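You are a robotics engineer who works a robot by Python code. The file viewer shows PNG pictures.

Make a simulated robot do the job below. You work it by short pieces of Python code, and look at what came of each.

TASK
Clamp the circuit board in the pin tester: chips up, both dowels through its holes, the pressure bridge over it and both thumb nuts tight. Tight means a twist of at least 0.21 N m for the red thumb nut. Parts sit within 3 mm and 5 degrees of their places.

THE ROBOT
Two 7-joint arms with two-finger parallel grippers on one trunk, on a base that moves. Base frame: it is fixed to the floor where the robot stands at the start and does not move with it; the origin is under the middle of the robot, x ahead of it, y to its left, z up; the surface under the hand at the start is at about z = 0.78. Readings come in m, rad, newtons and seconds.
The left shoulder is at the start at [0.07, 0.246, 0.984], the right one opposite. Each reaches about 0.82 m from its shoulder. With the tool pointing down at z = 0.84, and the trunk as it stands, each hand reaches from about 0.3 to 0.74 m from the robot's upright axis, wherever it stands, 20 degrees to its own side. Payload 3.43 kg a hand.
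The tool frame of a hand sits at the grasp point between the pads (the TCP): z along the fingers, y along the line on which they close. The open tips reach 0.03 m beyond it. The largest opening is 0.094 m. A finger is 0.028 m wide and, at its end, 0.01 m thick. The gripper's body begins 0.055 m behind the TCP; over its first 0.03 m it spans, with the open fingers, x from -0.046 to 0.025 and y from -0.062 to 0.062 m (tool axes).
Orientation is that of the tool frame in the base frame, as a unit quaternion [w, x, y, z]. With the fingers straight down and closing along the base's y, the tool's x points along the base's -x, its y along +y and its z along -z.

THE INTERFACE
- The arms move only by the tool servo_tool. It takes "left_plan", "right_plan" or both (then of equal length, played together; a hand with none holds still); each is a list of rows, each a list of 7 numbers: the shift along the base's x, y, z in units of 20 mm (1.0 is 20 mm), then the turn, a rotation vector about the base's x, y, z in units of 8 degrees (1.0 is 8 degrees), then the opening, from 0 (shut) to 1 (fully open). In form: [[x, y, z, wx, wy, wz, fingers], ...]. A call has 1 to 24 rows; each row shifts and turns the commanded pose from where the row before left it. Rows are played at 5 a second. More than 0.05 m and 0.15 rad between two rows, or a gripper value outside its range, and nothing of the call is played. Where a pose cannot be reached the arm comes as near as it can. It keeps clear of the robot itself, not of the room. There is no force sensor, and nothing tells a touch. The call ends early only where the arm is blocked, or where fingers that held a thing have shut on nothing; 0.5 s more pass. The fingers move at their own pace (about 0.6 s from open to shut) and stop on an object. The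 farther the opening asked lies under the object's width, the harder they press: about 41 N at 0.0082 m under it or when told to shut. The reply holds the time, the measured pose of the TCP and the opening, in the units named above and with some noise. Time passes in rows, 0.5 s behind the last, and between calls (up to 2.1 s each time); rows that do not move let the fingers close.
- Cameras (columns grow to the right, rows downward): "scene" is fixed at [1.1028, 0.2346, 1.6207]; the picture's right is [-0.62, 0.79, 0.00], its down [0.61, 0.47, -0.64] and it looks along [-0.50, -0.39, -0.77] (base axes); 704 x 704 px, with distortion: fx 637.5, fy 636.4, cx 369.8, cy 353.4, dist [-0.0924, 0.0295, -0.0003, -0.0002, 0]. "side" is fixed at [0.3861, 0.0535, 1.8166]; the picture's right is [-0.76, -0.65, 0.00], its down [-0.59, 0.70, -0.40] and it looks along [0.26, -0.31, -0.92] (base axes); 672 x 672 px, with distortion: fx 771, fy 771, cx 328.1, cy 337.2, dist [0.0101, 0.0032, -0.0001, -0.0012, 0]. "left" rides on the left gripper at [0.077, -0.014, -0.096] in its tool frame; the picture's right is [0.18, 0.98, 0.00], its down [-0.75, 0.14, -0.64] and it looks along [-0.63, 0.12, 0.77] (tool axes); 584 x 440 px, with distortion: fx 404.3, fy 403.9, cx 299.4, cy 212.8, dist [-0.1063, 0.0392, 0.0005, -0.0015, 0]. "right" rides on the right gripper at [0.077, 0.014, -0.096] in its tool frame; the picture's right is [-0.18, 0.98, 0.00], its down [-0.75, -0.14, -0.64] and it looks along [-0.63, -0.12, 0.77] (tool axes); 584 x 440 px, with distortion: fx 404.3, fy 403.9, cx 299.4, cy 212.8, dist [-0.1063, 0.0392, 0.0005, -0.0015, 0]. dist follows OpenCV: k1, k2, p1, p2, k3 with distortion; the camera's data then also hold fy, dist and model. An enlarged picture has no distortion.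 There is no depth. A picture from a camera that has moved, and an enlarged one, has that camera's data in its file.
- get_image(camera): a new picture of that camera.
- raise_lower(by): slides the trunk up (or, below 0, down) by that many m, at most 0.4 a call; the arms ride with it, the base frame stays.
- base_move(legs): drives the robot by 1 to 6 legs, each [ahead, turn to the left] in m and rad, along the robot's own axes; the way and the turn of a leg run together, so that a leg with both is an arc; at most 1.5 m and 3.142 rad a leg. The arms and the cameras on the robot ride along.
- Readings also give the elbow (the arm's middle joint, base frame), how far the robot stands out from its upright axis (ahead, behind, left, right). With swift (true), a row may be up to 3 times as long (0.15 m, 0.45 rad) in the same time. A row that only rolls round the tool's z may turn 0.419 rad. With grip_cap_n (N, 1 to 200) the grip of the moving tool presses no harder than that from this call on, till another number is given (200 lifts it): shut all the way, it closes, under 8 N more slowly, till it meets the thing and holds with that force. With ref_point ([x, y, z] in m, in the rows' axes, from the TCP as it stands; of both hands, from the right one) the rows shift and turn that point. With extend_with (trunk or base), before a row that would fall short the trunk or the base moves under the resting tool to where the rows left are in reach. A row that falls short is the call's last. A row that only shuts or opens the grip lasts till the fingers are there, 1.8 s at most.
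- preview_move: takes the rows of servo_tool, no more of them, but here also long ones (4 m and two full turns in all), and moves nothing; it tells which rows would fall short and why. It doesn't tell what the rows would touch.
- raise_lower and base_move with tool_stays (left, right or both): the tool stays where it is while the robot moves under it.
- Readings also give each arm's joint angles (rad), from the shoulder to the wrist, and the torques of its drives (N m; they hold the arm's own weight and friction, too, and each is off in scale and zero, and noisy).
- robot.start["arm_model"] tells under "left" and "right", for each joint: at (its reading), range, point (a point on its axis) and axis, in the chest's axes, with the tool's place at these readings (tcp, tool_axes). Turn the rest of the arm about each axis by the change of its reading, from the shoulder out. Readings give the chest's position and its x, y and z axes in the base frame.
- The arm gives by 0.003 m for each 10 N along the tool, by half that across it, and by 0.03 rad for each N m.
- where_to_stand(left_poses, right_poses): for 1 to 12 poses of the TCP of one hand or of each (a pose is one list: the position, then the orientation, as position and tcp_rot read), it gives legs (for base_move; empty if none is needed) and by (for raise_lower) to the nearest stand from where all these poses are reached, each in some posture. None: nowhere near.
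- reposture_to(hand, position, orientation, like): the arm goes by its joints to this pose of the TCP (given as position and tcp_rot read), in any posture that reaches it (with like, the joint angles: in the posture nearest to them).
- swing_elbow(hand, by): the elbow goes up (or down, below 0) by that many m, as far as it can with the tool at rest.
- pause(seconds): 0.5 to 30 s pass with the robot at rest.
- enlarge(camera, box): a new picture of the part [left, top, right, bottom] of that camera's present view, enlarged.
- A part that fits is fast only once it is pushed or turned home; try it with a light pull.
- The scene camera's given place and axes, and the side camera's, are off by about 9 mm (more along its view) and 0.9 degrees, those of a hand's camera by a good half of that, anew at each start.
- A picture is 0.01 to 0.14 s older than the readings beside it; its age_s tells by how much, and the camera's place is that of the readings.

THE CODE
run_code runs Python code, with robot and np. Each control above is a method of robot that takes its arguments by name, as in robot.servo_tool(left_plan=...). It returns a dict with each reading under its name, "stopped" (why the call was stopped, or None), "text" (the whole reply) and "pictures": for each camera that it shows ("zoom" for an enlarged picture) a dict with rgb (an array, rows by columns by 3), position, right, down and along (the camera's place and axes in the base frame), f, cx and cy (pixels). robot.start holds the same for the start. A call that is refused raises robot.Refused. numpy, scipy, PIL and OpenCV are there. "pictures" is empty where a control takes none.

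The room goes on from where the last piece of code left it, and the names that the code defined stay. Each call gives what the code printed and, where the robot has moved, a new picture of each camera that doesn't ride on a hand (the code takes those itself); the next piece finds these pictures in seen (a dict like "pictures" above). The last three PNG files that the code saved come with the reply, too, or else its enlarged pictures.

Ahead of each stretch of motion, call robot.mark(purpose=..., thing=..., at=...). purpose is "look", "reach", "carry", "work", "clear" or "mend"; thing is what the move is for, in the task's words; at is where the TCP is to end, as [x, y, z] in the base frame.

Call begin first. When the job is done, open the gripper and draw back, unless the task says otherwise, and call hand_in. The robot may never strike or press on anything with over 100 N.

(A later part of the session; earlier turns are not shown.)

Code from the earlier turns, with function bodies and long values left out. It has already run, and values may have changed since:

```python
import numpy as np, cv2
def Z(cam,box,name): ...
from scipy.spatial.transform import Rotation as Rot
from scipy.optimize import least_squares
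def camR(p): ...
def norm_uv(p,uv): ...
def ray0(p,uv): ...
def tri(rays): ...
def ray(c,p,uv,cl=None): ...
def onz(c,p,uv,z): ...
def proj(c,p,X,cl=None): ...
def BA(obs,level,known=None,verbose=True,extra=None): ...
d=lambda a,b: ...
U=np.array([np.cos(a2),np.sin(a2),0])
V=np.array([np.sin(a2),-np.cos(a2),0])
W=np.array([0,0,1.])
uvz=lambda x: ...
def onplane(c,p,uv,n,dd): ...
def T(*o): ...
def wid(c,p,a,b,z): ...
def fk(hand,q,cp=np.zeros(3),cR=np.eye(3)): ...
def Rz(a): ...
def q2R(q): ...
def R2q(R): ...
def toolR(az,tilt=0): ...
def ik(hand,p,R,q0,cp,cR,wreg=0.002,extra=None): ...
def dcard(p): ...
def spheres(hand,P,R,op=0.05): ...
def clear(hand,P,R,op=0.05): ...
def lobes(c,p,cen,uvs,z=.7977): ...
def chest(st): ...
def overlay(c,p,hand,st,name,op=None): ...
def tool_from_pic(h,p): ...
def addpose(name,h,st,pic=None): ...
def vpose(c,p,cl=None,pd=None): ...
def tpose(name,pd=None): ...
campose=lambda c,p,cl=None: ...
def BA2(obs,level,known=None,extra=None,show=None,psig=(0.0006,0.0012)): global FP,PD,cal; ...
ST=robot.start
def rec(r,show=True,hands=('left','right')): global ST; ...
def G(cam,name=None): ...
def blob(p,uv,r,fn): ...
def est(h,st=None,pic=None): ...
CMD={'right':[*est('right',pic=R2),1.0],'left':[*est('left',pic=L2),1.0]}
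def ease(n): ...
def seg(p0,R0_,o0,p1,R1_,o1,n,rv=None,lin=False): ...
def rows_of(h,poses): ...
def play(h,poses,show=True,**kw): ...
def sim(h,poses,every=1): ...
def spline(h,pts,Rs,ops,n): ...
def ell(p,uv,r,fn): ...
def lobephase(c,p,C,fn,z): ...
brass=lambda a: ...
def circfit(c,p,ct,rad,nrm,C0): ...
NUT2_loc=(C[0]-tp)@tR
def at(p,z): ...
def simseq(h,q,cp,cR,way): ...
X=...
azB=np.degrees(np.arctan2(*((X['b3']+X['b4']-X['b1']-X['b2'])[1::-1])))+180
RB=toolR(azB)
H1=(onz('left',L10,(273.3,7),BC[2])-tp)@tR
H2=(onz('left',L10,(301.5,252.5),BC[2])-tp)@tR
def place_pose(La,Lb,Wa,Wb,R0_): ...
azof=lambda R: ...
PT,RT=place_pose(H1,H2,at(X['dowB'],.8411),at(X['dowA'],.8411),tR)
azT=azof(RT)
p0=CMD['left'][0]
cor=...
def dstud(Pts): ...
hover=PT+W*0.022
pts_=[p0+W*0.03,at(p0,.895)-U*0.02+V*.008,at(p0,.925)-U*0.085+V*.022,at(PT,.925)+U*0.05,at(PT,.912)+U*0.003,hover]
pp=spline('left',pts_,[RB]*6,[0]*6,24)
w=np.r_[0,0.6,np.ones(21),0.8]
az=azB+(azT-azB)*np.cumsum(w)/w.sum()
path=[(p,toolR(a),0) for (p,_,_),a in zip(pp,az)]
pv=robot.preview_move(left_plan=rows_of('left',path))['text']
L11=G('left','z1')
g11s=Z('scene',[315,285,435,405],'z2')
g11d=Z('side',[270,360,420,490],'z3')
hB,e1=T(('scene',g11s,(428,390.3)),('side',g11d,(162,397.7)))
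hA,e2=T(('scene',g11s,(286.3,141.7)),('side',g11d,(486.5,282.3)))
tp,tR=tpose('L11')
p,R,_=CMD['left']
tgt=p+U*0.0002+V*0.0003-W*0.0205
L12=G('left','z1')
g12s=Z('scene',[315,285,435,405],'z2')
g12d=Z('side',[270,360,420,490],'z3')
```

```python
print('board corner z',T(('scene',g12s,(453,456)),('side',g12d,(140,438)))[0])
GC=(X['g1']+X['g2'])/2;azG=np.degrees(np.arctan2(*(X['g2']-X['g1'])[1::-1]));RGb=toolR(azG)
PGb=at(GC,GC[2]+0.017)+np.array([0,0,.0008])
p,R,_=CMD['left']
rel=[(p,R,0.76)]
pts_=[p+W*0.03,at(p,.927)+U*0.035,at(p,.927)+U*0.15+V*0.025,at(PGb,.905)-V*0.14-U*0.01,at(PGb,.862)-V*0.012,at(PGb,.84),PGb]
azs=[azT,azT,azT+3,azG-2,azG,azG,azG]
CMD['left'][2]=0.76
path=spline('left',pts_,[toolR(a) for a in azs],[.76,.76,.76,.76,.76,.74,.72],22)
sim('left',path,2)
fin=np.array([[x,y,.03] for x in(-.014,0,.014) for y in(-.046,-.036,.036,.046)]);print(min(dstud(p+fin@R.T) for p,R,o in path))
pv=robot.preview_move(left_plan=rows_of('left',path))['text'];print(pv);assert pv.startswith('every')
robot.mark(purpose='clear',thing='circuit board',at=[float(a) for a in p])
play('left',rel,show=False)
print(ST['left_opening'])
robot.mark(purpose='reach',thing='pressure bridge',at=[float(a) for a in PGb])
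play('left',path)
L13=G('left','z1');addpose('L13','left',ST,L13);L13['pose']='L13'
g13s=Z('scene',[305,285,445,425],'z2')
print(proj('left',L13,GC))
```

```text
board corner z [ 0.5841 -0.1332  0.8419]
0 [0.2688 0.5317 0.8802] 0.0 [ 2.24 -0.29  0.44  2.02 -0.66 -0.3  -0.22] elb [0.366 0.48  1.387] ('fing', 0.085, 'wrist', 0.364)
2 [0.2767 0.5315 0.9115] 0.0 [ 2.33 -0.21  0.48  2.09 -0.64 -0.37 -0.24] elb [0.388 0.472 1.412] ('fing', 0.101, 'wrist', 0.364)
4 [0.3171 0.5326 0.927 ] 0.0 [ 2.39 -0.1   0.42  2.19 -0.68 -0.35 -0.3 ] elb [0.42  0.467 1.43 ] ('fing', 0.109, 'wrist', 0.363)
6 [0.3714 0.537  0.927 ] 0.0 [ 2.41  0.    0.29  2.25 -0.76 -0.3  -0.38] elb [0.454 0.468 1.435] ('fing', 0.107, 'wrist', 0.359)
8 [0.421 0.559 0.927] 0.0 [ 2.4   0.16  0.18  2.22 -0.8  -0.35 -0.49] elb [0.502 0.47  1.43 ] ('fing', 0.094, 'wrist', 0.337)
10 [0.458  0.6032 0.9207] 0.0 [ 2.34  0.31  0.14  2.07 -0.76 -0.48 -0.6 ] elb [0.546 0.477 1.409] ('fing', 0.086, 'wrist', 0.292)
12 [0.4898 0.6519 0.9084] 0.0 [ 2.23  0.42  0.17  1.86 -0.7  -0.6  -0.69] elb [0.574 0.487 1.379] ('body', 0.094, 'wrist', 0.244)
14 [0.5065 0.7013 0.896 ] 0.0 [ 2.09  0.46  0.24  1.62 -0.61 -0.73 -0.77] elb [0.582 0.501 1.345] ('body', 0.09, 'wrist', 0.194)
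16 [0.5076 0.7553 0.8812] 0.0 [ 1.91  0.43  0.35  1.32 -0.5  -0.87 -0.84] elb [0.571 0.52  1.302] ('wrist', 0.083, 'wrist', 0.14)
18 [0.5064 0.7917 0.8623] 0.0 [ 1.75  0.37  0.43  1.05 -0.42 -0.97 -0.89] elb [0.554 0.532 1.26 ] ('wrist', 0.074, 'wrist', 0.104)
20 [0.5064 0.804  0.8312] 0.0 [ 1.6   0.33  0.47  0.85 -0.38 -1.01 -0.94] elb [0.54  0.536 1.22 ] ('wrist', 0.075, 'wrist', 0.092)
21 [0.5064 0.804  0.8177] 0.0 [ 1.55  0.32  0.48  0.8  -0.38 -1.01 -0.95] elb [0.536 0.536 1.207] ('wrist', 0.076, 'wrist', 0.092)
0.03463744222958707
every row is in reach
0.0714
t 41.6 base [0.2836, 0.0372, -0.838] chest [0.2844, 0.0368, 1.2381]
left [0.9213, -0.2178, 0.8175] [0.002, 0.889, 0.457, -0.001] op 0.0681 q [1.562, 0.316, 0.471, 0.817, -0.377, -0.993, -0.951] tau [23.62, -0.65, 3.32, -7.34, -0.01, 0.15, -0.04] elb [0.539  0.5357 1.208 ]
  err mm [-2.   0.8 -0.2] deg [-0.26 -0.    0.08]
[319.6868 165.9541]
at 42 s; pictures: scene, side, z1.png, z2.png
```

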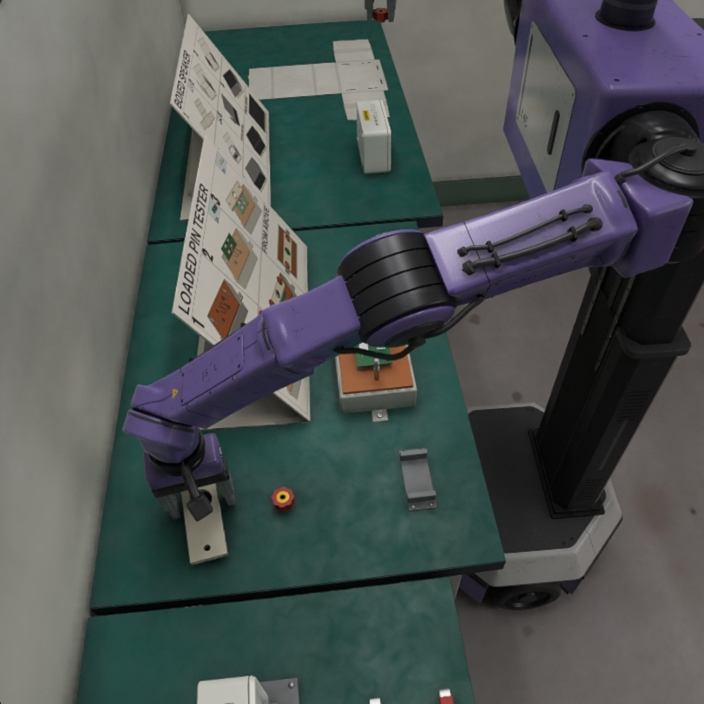

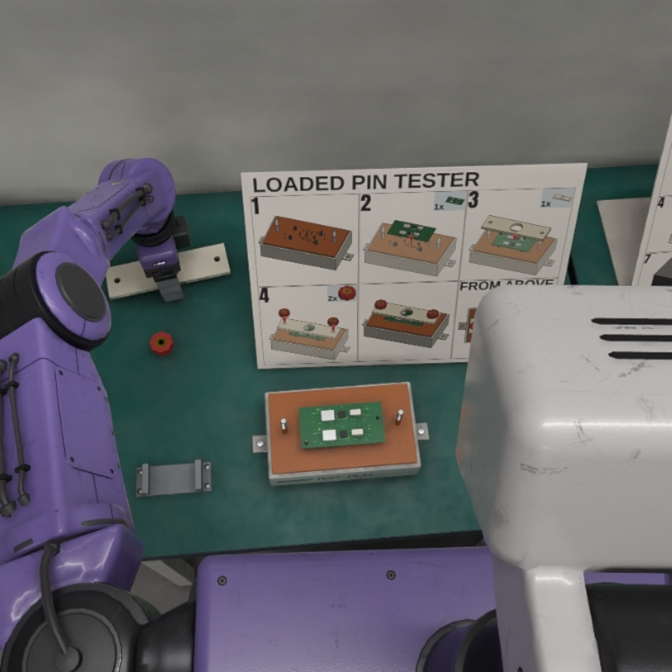

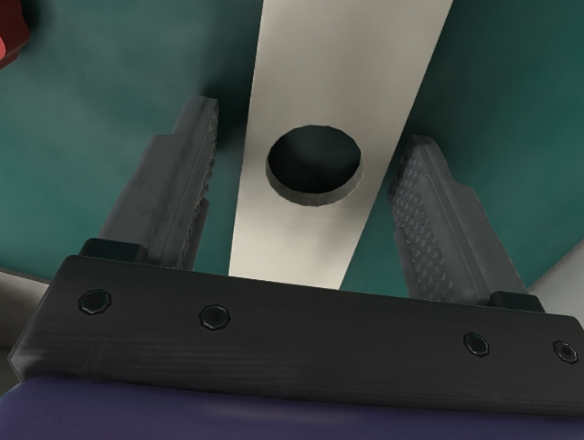

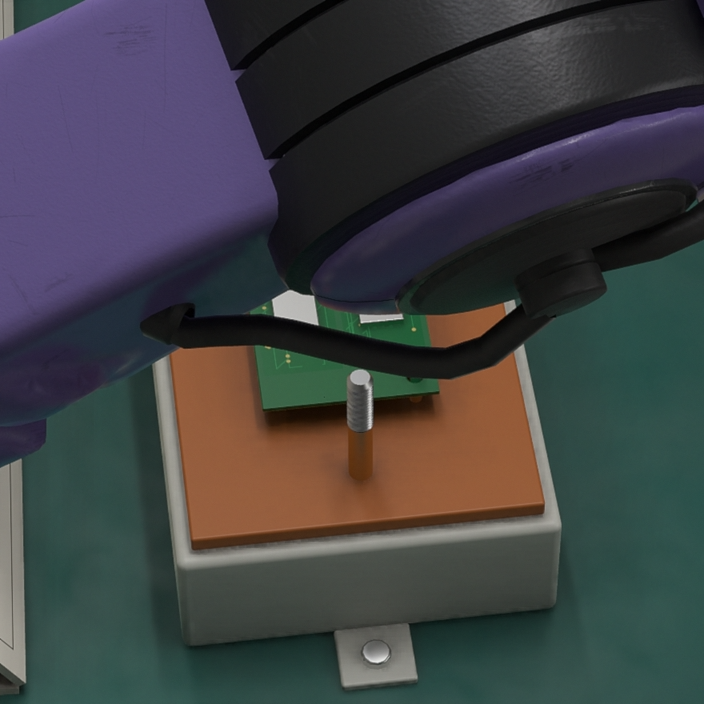

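```python
g13d=Z('side',[270,360,420,490],'z1')
tp,tR=tpose('L13');print('centre in tool',(onz('left',L13,(314.5,165.5),GC[2])-tp)@tR)
p,R,_=CMD['left']
play('left',[(p,R,0.0)],grip_cap_n=30)
L14=G('left','z2');addpose('L14','left',ST,L14);L14['pose']='L14'
g14d=Z('side',[95,205,240,350],'z3')
```

```text
centre in tool [0.001  0.0012 0.0179]
t 42.5 base [0.2836, 0.0372, -0.838] chest [0.2843, 0.0369, 1.2381]
left [0.9215, -0.2178, 0.8174] [0.002, 0.889, 0.457, 0.0] op 0.0495 q [1.559, 0.316, 0.473, 0.812, -0.375, -0.998, -0.953] tau [24.36, -0.66, 3.33, -7.06, -0.02, -0.08, -0.04] elb [0.5375 0.535  1.2073]
  err mm [-1.8  1.  -0.3] deg [-0.2  -0.1   0.08]
at 43 s; pictures: scene, side, z1.png, z2.png, z3.png
```

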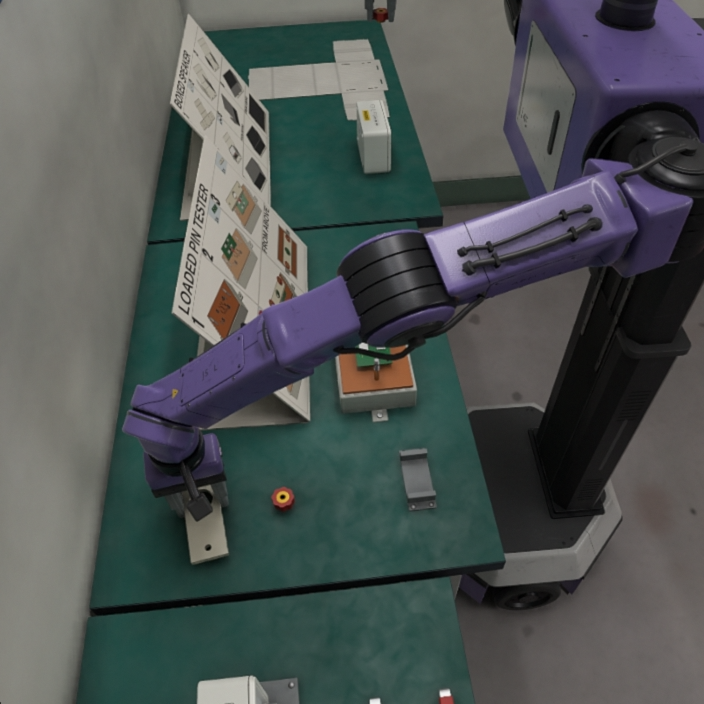

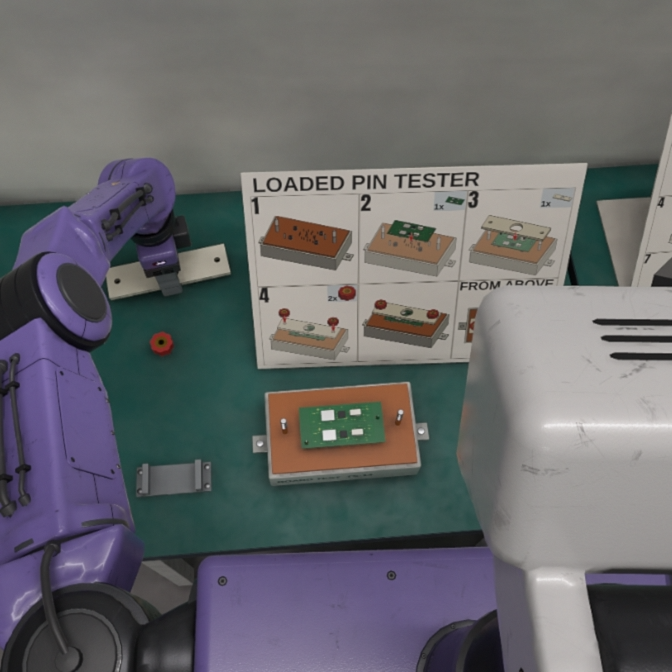

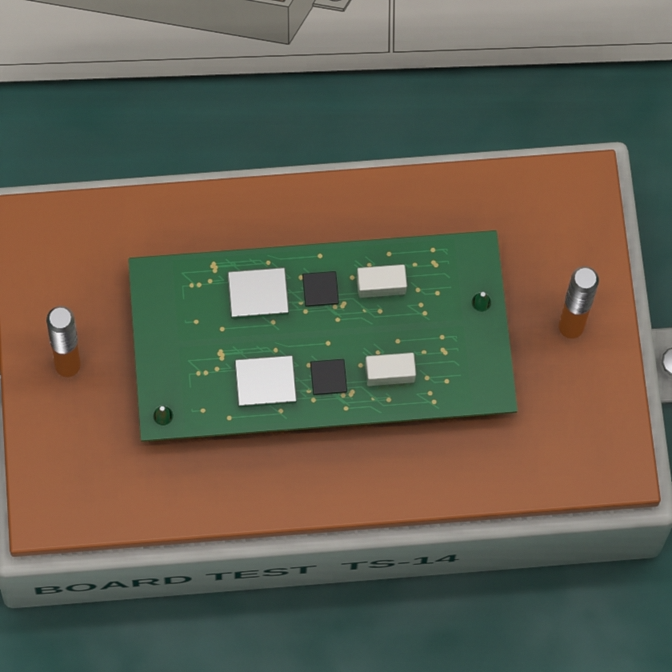

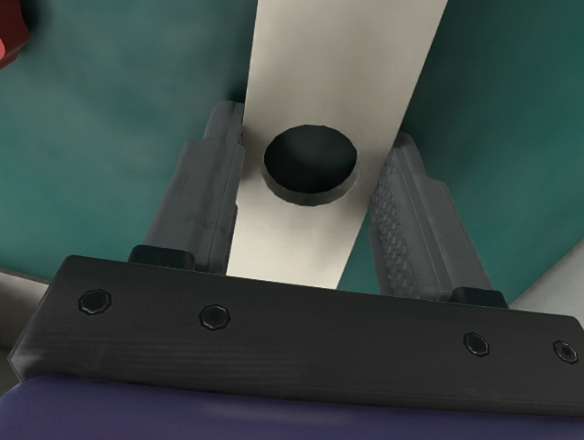

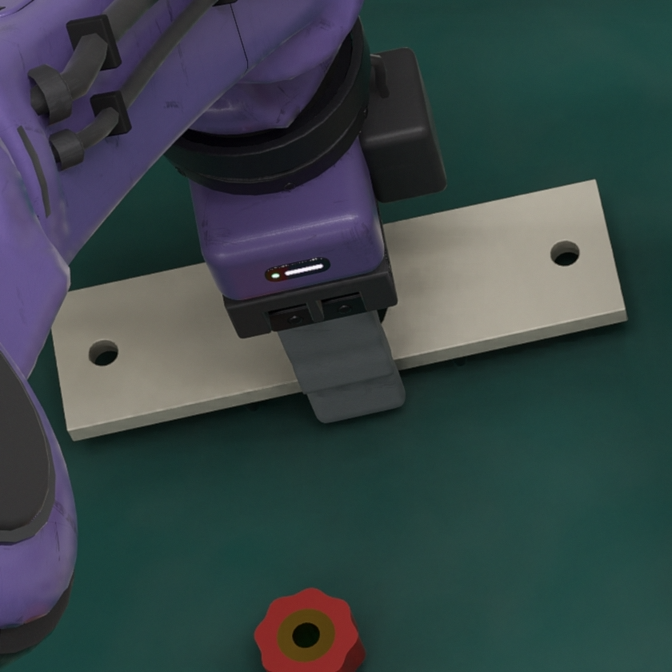

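```python
tp,tR=tpose('L14')
GA=(onz('side',g14d,(565.3,253.3),GC[2])-tp)@tR;GB=(onz('side',g14d,(103.5,353),GC[2])-tp)@tR;print(GA,GB)
ct=np.array([(262.5,165),(281,198),(306,206.5),(340,197),(359,163),(346,134),(314,125),(277,137)]);Q=np.array([(onz('left',L14,u,GC[2])-tp)@tR for u in ct])
s=least_squares(lambda v:np.hypot(Q[:,0]-v[0],Q[:,1]-v[1])-v[2],[0,0,.016]);print('centre hole',s.x)
gx=(s.x[0]+(GA[0]+GB[0])/2)/2
GA=np.array([gx-.075,0,.0178]);GB=np.array([gx+.075,0,.0178])
hov,RH=place_pose(GA,GB,X['studA']+W*0.013,X['studB']+W*0.013,toolR(44.7));hov=hov+W*0.0012;azH=azof(RH);print(uvz(hov),azH)
p,R,_=CMD['left']
pts_=[p+W*0.03+U*0.003,at(p,.895)-V*0.08+U*0.008,at(p,.928)-V*0.19,at(hov,.934)+U*0.15+V*.02,at(hov,.932)+U*0.04,hov+W*0.01+U*0.002,hov]
azs=[azG,azG-2,azG-6,azH,azH,azH,azH]
path=spline('left',pts_,[toolR(a) for a in azs],[0]*7,24)
bp=np.array([[x,y,z] for x in np.linspace(-.09,.09,19) for y in (-.025,0,.025) for z in(.0178,.0258)]+[[x,y,.039] for x in(-.034,.034) for y in(-.019,.019)])
print('stud',np.round([dstud(p+bp@R.T) for p,R,o in path],3),'card',min(dcard(p+bp@R.T).min() for p,R,o in path))
sim('left',path,4)
pv=robot.preview_move(left_plan=rows_of('left',path))['text'];print(pv);assert pv.startswith('every')
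assert min(dcard(p+bp@R.T).min() for p,R,o in path)>0.03
robot.mark(purpose='carry',thing='pressure bridge',at=[float(a) for a in at(hov,.88)])
play('left',path)
L15=G('left','z1');addpose('L15','left',ST,L15);L15['pose']='L15'
g15s=Z('scene',[315,272,435,392],'z2');g15d=Z('side',[262,350,422,490],'z3')
```

```text
[-0.0741  0.0016  0.0179] [0.0762 0.0017 0.0177]
centre hole [-0.0003  0.0002  0.0171]
[0.2685 0.5316 0.9088] 44.717368012933754
stud [0.27  0.27  0.266 0.254 0.235 0.212 0.19  0.167 0.145 0.123 0.103 0.081 0.058 0.037 0.031 0.032 0.02  0.025 0.03  0.023 0.023 0.024 0.017 0.006] card 0.046932318794353896
0 [0.5079 0.8048 0.8309] 0.0 [ 1.6   0.33  0.47  0.84 -0.37 -1.01 -0.94] elb [0.54  0.536 1.219] ('wrist', 0.076, 'wrist', 0.091)
4 [0.5131 0.7684 0.8777] 0.0 [ 1.87  0.42  0.37  1.23 -0.47 -0.91 -0.88] elb [0.568 0.523 1.29 ] ('wrist', 0.084, 'wrist', 0.127)
8 [0.5187 0.6697 0.9139] 0.0 [ 2.22  0.49  0.16  1.78 -0.66 -0.68 -0.8 ] elb [0.594 0.482 1.372] ('body', 0.112, 'wrist', 0.226)
12 [0.4753 0.5881 0.9315] 0.0 [ 2.41  0.35  0.09  2.14 -0.78 -0.47 -0.67] elb [0.558 0.462 1.422] ('fing', 0.129, 'wrist', 0.307)
16 [0.3858 0.5398 0.9338] 0.0 [ 2.44  0.05  0.26  2.27 -0.75 -0.32 -0.46] elb [0.469 0.463 1.44 ] ('fing', 0.14, 'wrist', 0.356)
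20 [0.3003 0.5312 0.9312] 0.0 [ 2.4  -0.13  0.46  2.17 -0.62 -0.38 -0.31] elb [0.411 0.463 1.431] ('fing', 0.143, 'wrist', 0.364)
23 [0.2685 0.5316 0.9088] 0.0 [ 2.33 -0.24  0.49  2.07 -0.6  -0.37 -0.26] elb [0.38  0.47  1.409] ('fing', 0.13, 'wrist', 0.364)
every row is in reach
t 47.8 base [0.2836, 0.0372, -0.838] chest [0.2835, 0.0367, 1.2397]
left [0.564, -0.1901, 0.908] [0.001, 0.925, 0.38, -0.001] op 0.0494 q [2.297, -0.211, 0.496, 2.061, -0.691, -0.382, -0.182] tau [15.68, 2.96, 2.09, -2.73, -0.02, -0.01, 0.01] elb [0.3883 0.4768 1.4084]
  err mm [-0.2 -0.2 -1.1] deg [-0.15  0.06 -0.05]
at 48 s; pictures: scene, side, z1.png, z2.png, z3.png
```

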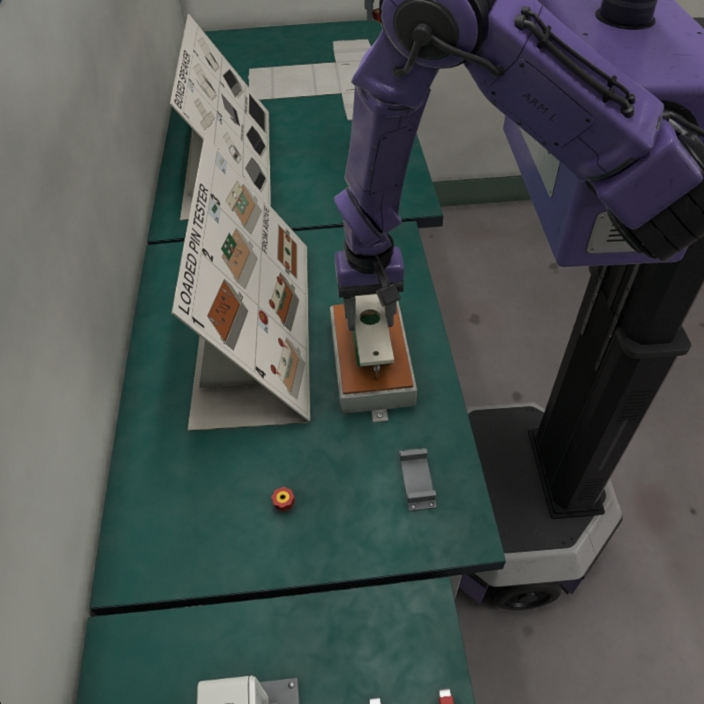

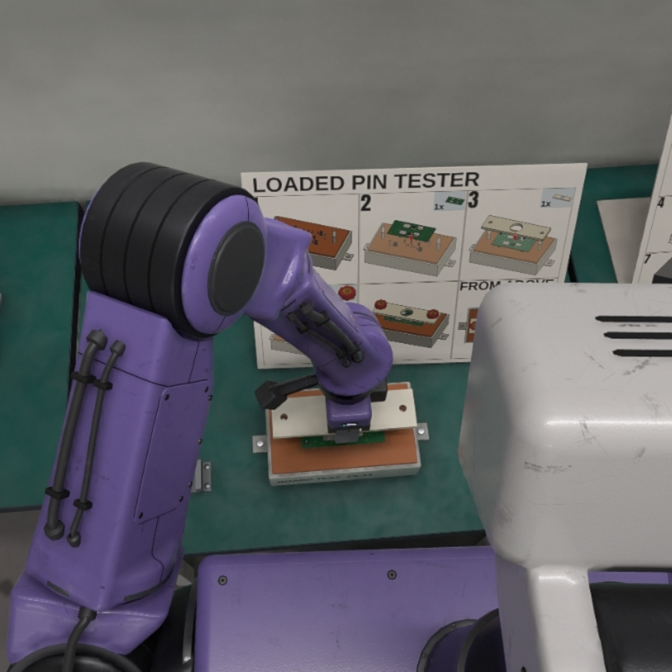

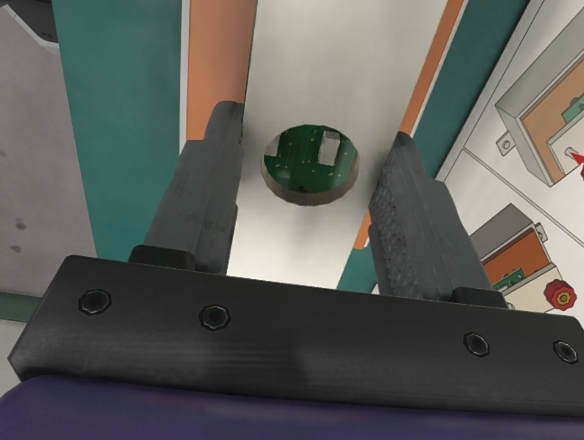

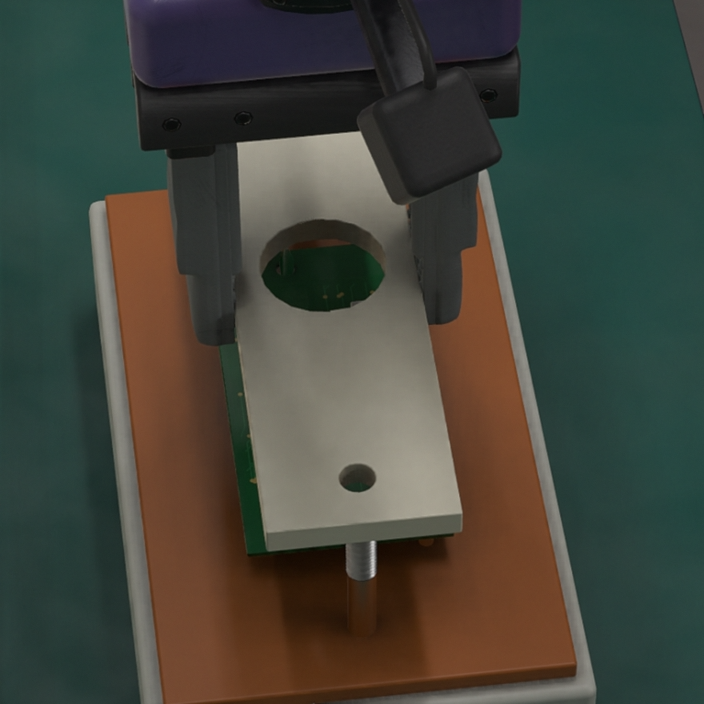

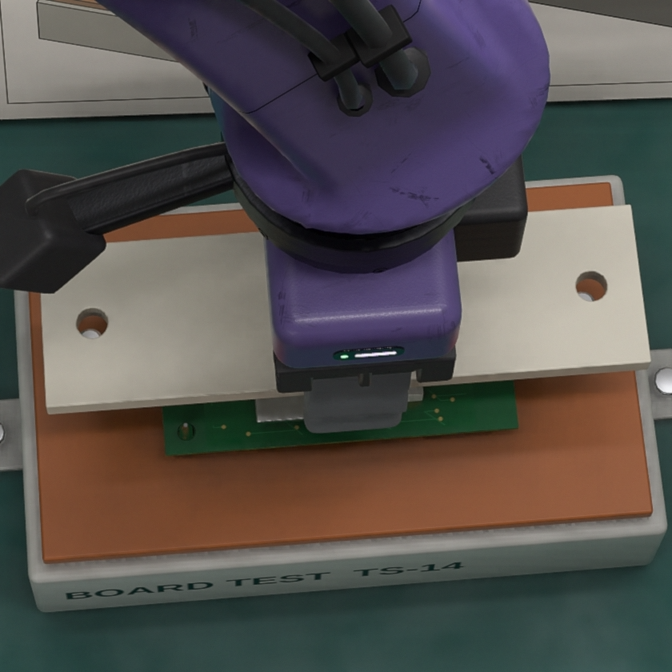

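```python
gB,e1=T(('scene',g15s,(357.5,477.7)),('side',g15d,(92,323)))
gA=onz('side',g15d,(591.5,286.3),gB[2])
print('B',uvz(gB-X['studB'])*1000,e1,'A',uvz(gA-X['studA'])*1000,np.linalg.norm(gA-gB))
```

```text
B [-1.3951  0.6935 13.9246] [np.float64(9.534294974428894e-06), np.float64(9.534294974437975e-06)] A [-1.5401  0.4032 13.9022] 0.15037579068047832
at 48 s; pictures: none, as the robot has not moved
```

```python
p,R,_=CMD['left'];R2_=Rz(np.radians(.11))@R;c=p+U*0.00147-V*0.00055
path=[(c-W*0.001,R2_,0),(c-W*0.002,R2_,0)]+[(c-W*d,R2_,0) for d in(.004,.0065,.0095,.013,.017,.021,.0245,.027,.0285)]
play('left',path)
L16=G('left','z1');addpose('L16','left',ST,L16);L16['pose']='L16'
g16s=Z('scene',[315,272,435,392],'z2');g16d=Z('side',[262,350,422,490],'z3')
```

```text
t 50.4 base [0.2836, 0.0372, -0.838] chest [0.2834, 0.0369, 1.2397]
left [0.5634, -0.1906, 0.8784] [0.001, 0.925, 0.379, -0.002] op 0.0494 q [2.227, -0.279, 0.443, 2.023, -0.723, -0.302, -0.18] tau [15.04, 2.96, 1.29, -3.48, -0.08, 0.04, -0.02] elb [0.3688 0.4834 1.3834]
  err mm [-0.7 -0.4 -1.6] deg [-0.19  0.17 -0.27]
at 50 s; pictures: scene, side, z1.png, z2.png, z3.png
```

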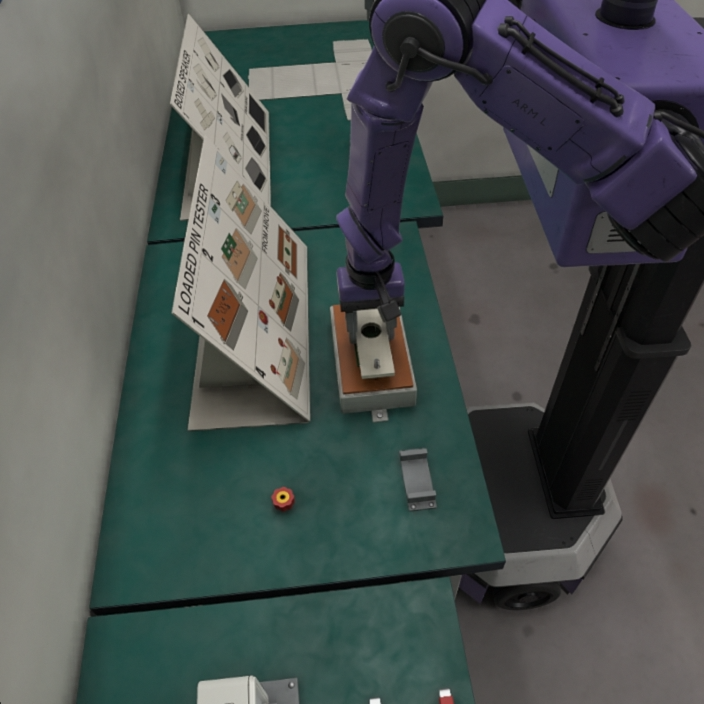

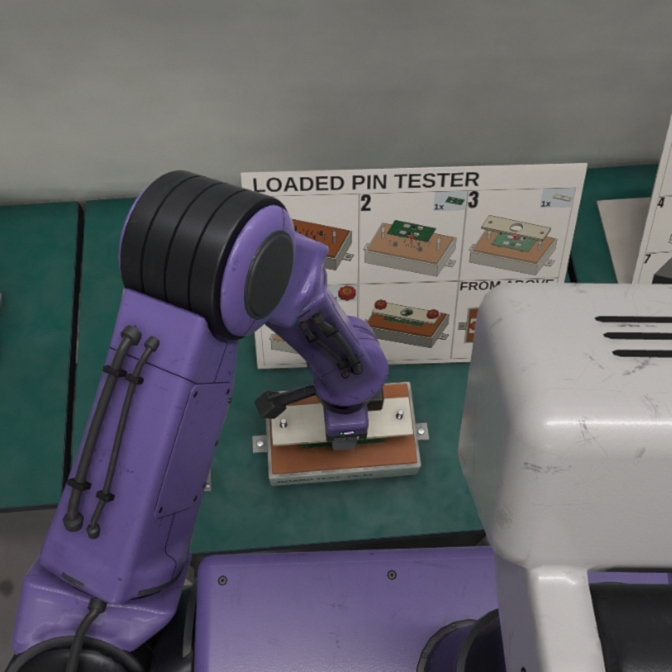

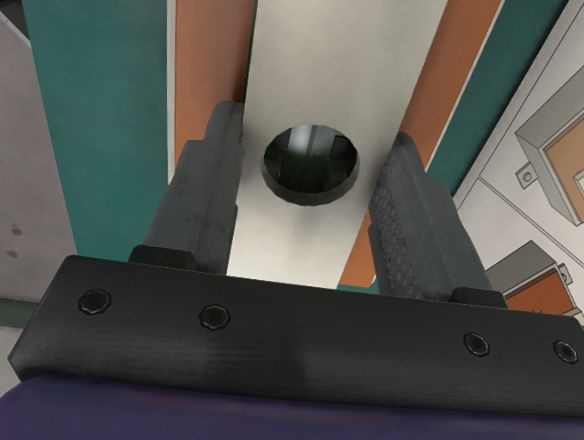

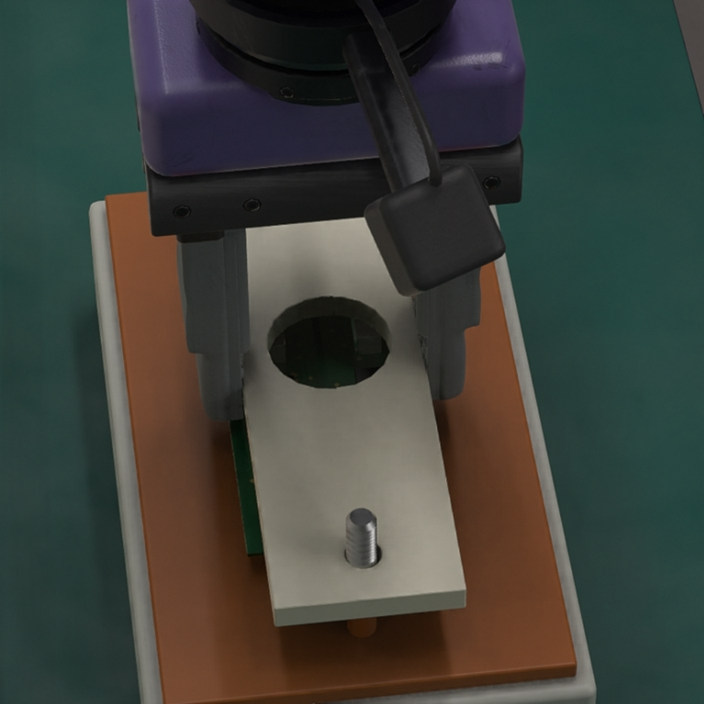

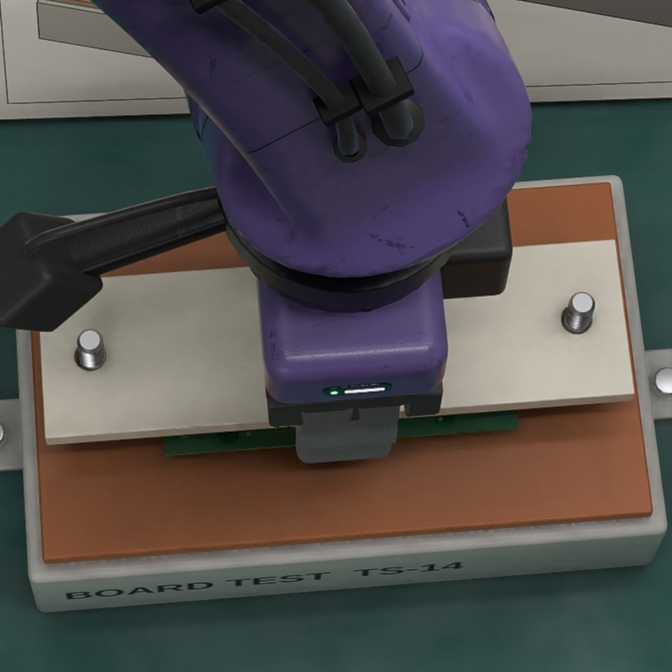

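```python
print('bridge corner',T(('scene',g16s,(466,588)),('side',g16d,(46,438)))[0])
N1=X['nut1'].copy();azN=16.8+90;RN=toolR(azN);PN=N1+W*0.015
p,R,_=CMD['left'];CMD['left'][2]=0.72
pathL=spline('left',[p+W*0.028,at(p,.932)+U*0.04+V*.004,at(p,.925)+U*0.16+V*0.05,PN+W*0.065-U*.012-V*.025,PN+W*0.028],[toolR(a) for a in(azH,azH+5,azH+35,azN,azN)],[.72,.7,.6,.52,.5],24)
sim('left',pathL,4)
print('fing-stud',min(dstud(p+fin@R.T) for p,R,o in pathL))
def nutpose(top,az,loc,ax):
    "tool pose with the held nut upright and its top centre at top"
    R=toolR(az,np.degrees(np.arctan2(-ax[0],-ax[2]))); a=R@ax
    R=Rot.from_rotvec(np.cross(a,W)).as_matrix()@R
    return top-R@loc,R
NUT2_ax=np.array([-0.308,0,-0.9514]);NUT2_ax/=np.linalg.norm(NUT2_ax)
SA,SB=X['studA'].copy(),X['studB'].copy();NH=0.0205
az0=azof(CMD['right'][1]);azA=215
hovA,RA=nutpose(SA+W*(NH+0.026),azA,NUT2_loc,NUT2_ax)
uv3=lambda u,v,z:U*u+V*v+W*z
pp=spline('right',[uv3(-.2,.54,1.07),uv3(-.02,.58,1.01),hovA+W*.025-U*.03+V*.008,hovA],[CMD['right'][1]]*4,[0]*4,24)
w=np.r_[0.5,0.85,np.ones(20),0.85,0.5];az=az0+(azA-az0)*np.cumsum(w)/w.sum()
pathR=[(p,nutpose(SA,a,NUT2_loc,NUT2_ax)[1],0) for (p,_,_),a in zip(pp,az)]
cone=[(*nutpose(SA+W*NH,a,NUT2_loc,NUT2_ax),0) for a in np.linspace(azA,azA-190,24)]
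print(np.abs(rows_of('right',pathR)).max(0))
sim('right',pathR+cone,3)
print(robot.preview_move(left_plan=rows_of('left',pathL),right_plan=rows_of('right',pathR))['text'])
print(min(np.linalg.norm(a[0]-b[0]) for a,b in zip(pathL,pathR)))
```

```text
bridge corner [ 0.6106 -0.1096  0.8622]
0 [0.2699 0.531  0.8903] 0.0 [ 2.26 -0.25  0.46  2.04 -0.71 -0.34 -0.18] elb [0.376 0.48  1.395] ('fing', 0.092, 'wrist', 0.365)
4 [0.2938 0.5326 0.9283] 0.0 [ 2.37 -0.13  0.47  2.14 -0.67 -0.39 -0.19] elb [0.411 0.468 1.426] ('fing', 0.111, 'wrist', 0.363)
8 [0.3611 0.5471 0.9307] 0.0 [ 2.4  -0.01  0.31  2.21 -0.66 -0.34 -0.18] elb [0.449 0.468 1.435] ('fing', 0.103, 'wrist', 0.348)
12 [0.429  0.5802 0.9251] 0.0 [ 2.38  0.14  0.14  2.14 -0.6  -0.36 -0.15] elb [0.497 0.475 1.427] ('fing', 0.098, 'wrist', 0.315)
16 [0.4784 0.6323 0.9031] 0.0 [ 2.25  0.25  0.07  1.92 -0.49 -0.44 -0.09] elb [0.529 0.493 1.394] ('fing', 0.09, 'wrist', 0.263)
20 [0.5081 0.6699 0.8695] 0.0 [ 2.1   0.3   0.07  1.71 -0.41 -0.5  -0.04] elb [0.544 0.511 1.353] ('body', 0.09, 'wrist', 0.226)
23 [0.5148 0.6866 0.8425] 0.0 [ 1.98  0.32  0.1   1.58 -0.4  -0.52 -0.07] elb [0.547 0.521 1.323] ('body', 0.085, 'wrist', 0.209)
fing-stud 0.024124047537183144
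[1.3435 1.2229 0.5437 0.     0.0051 1.0073 0.    ]
0 [-0.3315  0.4482  1.125 ] 0.0 [ 2.85 -0.03 -0.87  2.17  0.19 -0.68  1.02] elb [-0.04   0.332  1.512] ('cam', 0.35, 'wrist', 0.439)
3 [-0.2873  0.4844  1.1057] 0.0 [ 2.93  0.   -0.71  2.26  0.05 -0.52  0.79] elb [-0.044  0.313  1.518] ('body', 0.333, 'body', 0.421)
6 [-0.2264  0.5245  1.0807] 0.0 [ 2.95  0.06 -0.51  2.33 -0.09 -0.37  0.6 ] elb [-0.056  0.31   1.518] ('body', 0.274, 'body', 0.388)
9 [-0.1521  0.5607  1.0522] 0.0 [ 2.89  0.11 -0.3   2.36 -0.23 -0.24  0.44] elb [-0.065  0.329  1.51 ] ('fing', 0.191, 'body', 0.363)
12 [-0.0609  0.5783  1.0227] 0.0 [ 2.78  0.1  -0.06  2.37 -0.36 -0.12  0.31] elb [-0.056  0.36   1.498] ('fing', 0.129, 'body', 0.35)
15 [0.0247 0.5751 0.9987] 0.0 [ 2.67  0.06  0.15  2.35 -0.49 -0.04  0.18] elb [-0.04   0.387  1.484] ('fing', 0.121, 'body', 0.349)
18 [0.1055 0.5536 0.9811] 0.0 [ 2.58  0.    0.34  2.33 -0.61 -0.02  0.05] elb [-0.019  0.409  1.47 ] ('fing', 0.135, 'body', 0.362)
21 [0.1635 0.5369 0.959 ] 0.0 [ 2.43  0.    0.47  2.23 -0.76 -0.09 -0.12] elb [-0.017  0.441  1.442] ('fing', 0.145, 'body', 0.37)
24 [0.1865 0.5307 0.9122] 0.0 [ 2.26 -0.09  0.47  2.12 -0.86 -0.05 -0.22] elb [0.007 0.471 1.402] ('fing', 0.13, 'body', 0.375)
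27 [0.1877 0.5278 0.9122] 0.0 [ 2.4  -0.35  0.45  2.19 -0.56  0.17  0.01] elb [0.082 0.437 1.418] ('fing', 0.127, 'body', 0.383)
30 [0.19   0.5257 0.9122] 0.0 [ 2.42 -0.4   0.52  2.2   0.42  0.23 -0.49] elb [0.097 0.427 1.419] ('fing', 0.125, 'body', 0.398)
33 [0.193  0.5247 0.9122] 0.0 [ 2.4  -0.4   0.6   2.17  1.11  0.37 -0.8 ] elb [0.099 0.43  1.415] ('fing', 0.127, 'body', 0.402)
36 [0.1961 0.525  0.9122] 0.0 [ 2.34 -0.39  0.66  2.09  1.45  0.57 -0.82] elb [0.096 0.44  1.405] ('fing', 0.126, 'body', 0.4)
39 [0.1987 0.5267 0.9122] 0.0 [ 2.27 -0.37  0.69  1.99  1.66  0.75 -0.72] elb [0.091 0.452 1.393] ('fing', 0.126, 'body', 0.39)
42 [0.2005 0.5293 0.9122] 0.0 [ 2.21 -0.35  0.69  1.88  1.83  0.9  -0.57] elb [0.086 0.462 1.38 ] ('fing', 0.128, 'body', 0.378)
45 [0.201  0.5324 0.9122] 0.0 [ 2.15 -0.32  0.67  1.79  1.97  1.   -0.38] elb [0.078 0.472 1.368] ('fing', 0.128, 'wrist', 0.36)
47 [0.2006 0.5344 0.9122] 0.0 [ 2.12 -0.3   0.66  1.74  2.06  1.04 -0.23] elb [0.07  0.479 1.362] ('cam', 0.122, 'cam', 0.339)
every row is in reach
0.3757395505773799
at 50 s; pictures: scene, side
```

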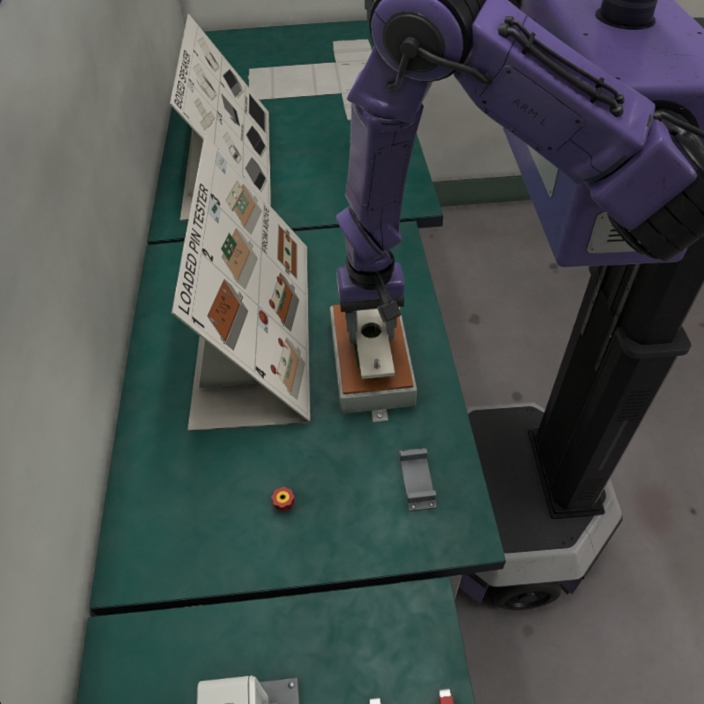

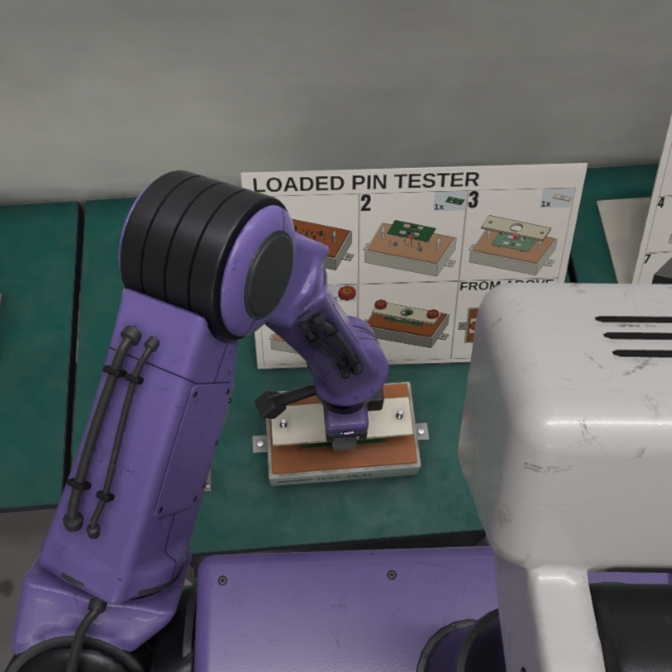

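```python
cp,cR=chest(ST);q0=np.array(ST['right_joint angles'])
hovA2=hovA+W*0.01
for ez in(1.38,1.33,1.28):
    ql,e=ik('right',hovA2,RA,np.array([2.2,.5,.6,2.1,-1.2,-.6,-.3]),cp,cR,extra=lambda P:[0.2*(P[3][2]-ez)]);P,_,_=fk('right',ql,cp,cR);print('LIKE',ez,round(e,4),np.round(ql,2),uvz(P[3]))
    print('   way',[tuple(np.round(uvz(fk('right',q0+(ql-q0)*a,cp,cR)[0][7]),2).tolist()) for a in np.linspace(0,1,9)])
    q=ql.copy()
    for i,(p,R,o) in enumerate(cone):
        q,e=ik('right',p,R,q,cp,cR)
        if i%6==0 or i==23:print('   cone',np.round(q,2))
    for azs_,tl in((np.linspace(25,330,12),np.linspace(18,-30,12).clip(0)),(np.linspace(330,20,12),np.zeros(12)),(np.linspace(20,330,12),np.zeros(12))):
        for a,t in zip(azs_,tl): q,e=ik('right',SA+W*.035,toolR(a,t),q,cp,cR)
        print('   az',a,round(e,4),np.round(q,2),uvz(fk('right',q,cp,cR)[0][3]))
```

```text
LIKE 1.38 0.0 [ 2.17  0.26  0.68  2.17 -1.33 -0.45  0.28] [-0.0895  0.4765  1.3801]
   way [(-0.34, 0.44, 1.13), (-0.31, 0.47, 1.09), (-0.26, 0.5, 1.04), (-0.21, 0.52, 1.0), (-0.14, 0.54, 0.96), (-0.06, 0.54, 0.94), (0.02, 0.55, 0.92), (0.1, 0.54, 0.93), (0.19, 0.53, 0.95)]
   cone [ 2.07  0.21  0.64  2.12 -1.52 -0.4   0.4 ]
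   cone [ 1.96  0.23  0.78  2.2  -1.86 -0.88  1.82]
   cone [ 1.96  0.03  0.85  2.09 -1.53 -1.15  2.69]
   cone [ 2.24 -0.39  0.67  1.88 -0.79 -0.86  3.  ]
   cone [ 2.29 -0.4   0.51  1.79 -0.15 -0.84  3.  ]
   az 330.0 0.0 [ 1.73  0.31  1.02  1.98 -1.29 -1.24 -1.47] [-0.0972  0.5104  1.2681]
   az 20.0 0.0 [ 2.37 -0.4   0.51  1.98 -0.19 -0.38  2.95] [0.0963 0.4369 1.4087]
   az 330.0 0.0 [ 1.77  0.28  0.98  1.98 -1.27 -1.18 -1.49] [-0.0893  0.5108  1.2812]
LIKE 1.33 0.0 [ 1.98  0.44  0.84  2.17 -1.43 -0.71  0.36] [-0.1369  0.482   1.3303]
   way [(-0.34, 0.44, 1.13), (-0.3, 0.46, 1.07), (-0.25, 0.48, 1.02), (-0.19, 0.49, 0.97), (-0.12, 0.5, 0.94), (-0.04, 0.51, 0.91), (0.03, 0.51, 0.9), (0.11, 0.52, 0.92), (0.19, 0.53, 0.95)]
   cone [ 1.89  0.41  0.8   2.12 -1.56 -0.67  0.42]
   cone [ 1.82  0.35  0.88  2.2  -1.85 -1.03  1.75]
   cone [ 1.83  0.13  0.93  2.09 -1.55 -1.32  2.7 ]
   cone [ 2.24 -0.39  0.67  1.88 -0.79 -0.86  3.  ]
   cone [ 2.29 -0.4   0.51  1.79 -0.15 -0.84  3.  ]
   az 330.0 0.0 [ 1.73  0.31  1.02  1.98 -1.29 -1.24 -1.47] [-0.0972  0.5104  1.2681]
   az 20.0 0.0 [ 2.37 -0.4   0.51  1.98 -0.19 -0.38  2.95] [0.0963 0.4369 1.4087]
   az 330.0 0.0 [ 1.77  0.28  0.98  1.98 -1.27 -1.18 -1.49] [-0.0893  0.5108  1.2812]
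LIKE 1.28 0.0 [ 1.79  0.57  1.01  2.17 -1.47 -0.93  0.4 ] [-0.1677  0.4789  1.2805]
   way [(-0.34, 0.44, 1.13), (-0.29, 0.46, 1.06), (-0.23, 0.47, 1.0), (-0.17, 0.47, 0.95), (-0.1, 0.47, 0.92), (-0.02, 0.47, 0.9), (0.06, 0.48, 0.89), (0.13, 0.5, 0.91), (0.19, 0.53, 0.95)]
   cone [ 1.71  0.54  0.98  2.12 -1.59 -0.89  0.41]
   cone [ 1.66  0.45  1.02  2.2  -1.84 -1.2   1.7 ]
   cone [ 1.67  0.23  1.04  2.09 -1.58 -1.51  2.7 ]
   cone [ 2.24 -0.39  0.67  1.88 -0.79 -0.86  3.  ]
   cone [ 2.29 -0.4   0.51  1.79 -0.15 -0.84  3.  ]
   az 330.0 0.0 [ 1.73  0.31  1.02  1.98 -1.29 -1.24 -1.47] [-0.0972  0.5104  1.2681]
   az 20.0 0.0 [ 2.37 -0.4   0.51  1.98 -0.19 -0.38  2.95] [0.0963 0.4369 1.4087]
   az 330.0 0.0 [ 1.77  0.28  0.98  1.98 -1.27 -1.18 -1.49] [-0.0893  0.5108  1.2812]
at 50 s; pictures: none, as the robot has not moved
```

```python
p,R,_=CMD['left']
robot.mark(purpose='clear',thing='pressure bridge',at=[float(a) for a in p])
play('left',[(p,R,.72)],show=False)
robot.mark(purpose='reach',thing='red thumb nut on the table',at=[float(a) for a in PN])
pathL=spline('left',[p+W*0.028,at(p,.932)+U*0.04+V*.004,at(p,.925)+U*0.16+V*0.05,PN+W*0.065-U*.012-V*.025,PN+W*0.028],[toolR(a) for a in(azH,azH+5,azH+35,azN,azN)],[.72,.7,.6,.52,.5],18)
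play('left',pathL)
L17=G('left','z1');addpose('L17','left',ST,L17);L17['pose']='L17'
g17s=Z('scene',[315,272,435,392],'z2');g17d=Z('side',[262,350,422,490],'z3')
azA=242
hovA,RA=nutpose(SA+W*(NH+0.06),azA,NUT2_loc,NUT2_ax)
cp,cR=chest(ST);q0=np.array(ST['right_joint angles'])
cone=[(*nutpose(SA+W*NH,a,NUT2_loc,NUT2_ax),0) for a in np.linspace(azA,azA-150,19)]
for ez in(1.36,):
    ql,e=ik('right',hovA,RA,np.array([2.2,.5,.6,2.1,-1.2,-.6,-.3]),cp,cR,extra=lambda P:[0.2*(P[3][2]-ez)]);P,_,_=fk('right',ql,cp,cR);print('LIKE',ez,round(e,4),np.round(ql,2),uvz(P[3]))
    for a in np.linspace(0,1,9):
        P,Rt,_=fk('right',q0+(ql-q0)*a,cp,cR);print('  ',uvz(P[7]),round(np.degrees(np.arccos(-Rt[2,2]))),round(azof(Rt)),clear('right',P,Rt))
    q=ql.copy()
    for i,(p,R,o) in enumerate(cone):
        q,e=ik('right',p,R,q,cp,cR)
        if i%3==0:print('   cone',np.round(q,2))
```

```text
t 55.0 base [0.2836, 0.0372, -0.838] chest [0.2837, 0.0369, 1.2397]
left [0.8488, -0.1289, 0.8404] [0.001, 0.595, 0.803, -0.003] op 0.0479 q [1.983, 0.307, 0.094, 1.581, -0.374, -0.504, -0.093] tau [20.44, -2.74, 1.81, -5.05, -0.07, 0.02, -0.06] elb [0.5451 0.5199 1.3242]
  err mm [ 0.1  0.2 -1.3] deg [-0.34  0.11  0.13]
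LIKE 1.36 0.0 [ 2.09  0.39  0.8   2.1  -0.92 -0.72 -0.49] [-0.1223  0.476   1.3599]
   [-0.3426  0.4385  1.1303] 18 32 ('cam', 0.36, 'wrist', 0.445)
   [-0.2962  0.4738  1.0792] 17 62 ('cam', 0.32, 'wrist', 0.394)
   [-0.2408  0.4989  1.0309] 18 90 ('body', 0.259, 'wrist', 0.358)
   [-0.1774  0.5151  0.9889] 18 117 ('body', 0.193, 'wrist', 0.336)
   [-0.1075  0.5242  0.9563] 16 145 ('body', 0.151, 'wrist', 0.326)
   [-0.0329  0.5282  0.9363] 14 173 ('fing', 0.122, 'wrist', 0.325)
   [0.0435 0.5294 0.9313] 11 -162 ('fing', 0.115, 'wrist', 0.33)
   [0.1181 0.5305 0.943 ] 12 -140 ('fing', 0.124, 'wrist', 0.337)
   [0.1868 0.5341 0.9722] 18 -118 ('fing', 0.135, 'wrist', 0.344)
   cone [ 1.97  0.31  0.73  2.02 -1.07 -0.59 -0.48]
   cone [ 2.22 -0.02  0.5   2.12 -1.17 -0.12  0.04]
   cone [ 2.42 -0.39  0.43  2.18 -0.82  0.2   0.25]
   cone [ 2.42 -0.4   0.52  2.2   0.35  0.22 -0.45]
   cone [ 2.4  -0.4   0.6   2.17  1.08  0.37 -0.79]
   cone [ 2.35 -0.39  0.66  2.1   1.44  0.56 -0.82]
   cone [ 2.28 -0.37  0.69  1.99  1.66  0.75 -0.73]
at 55 s; pictures: scene, side, z1.png, z2.png, z3.png
```

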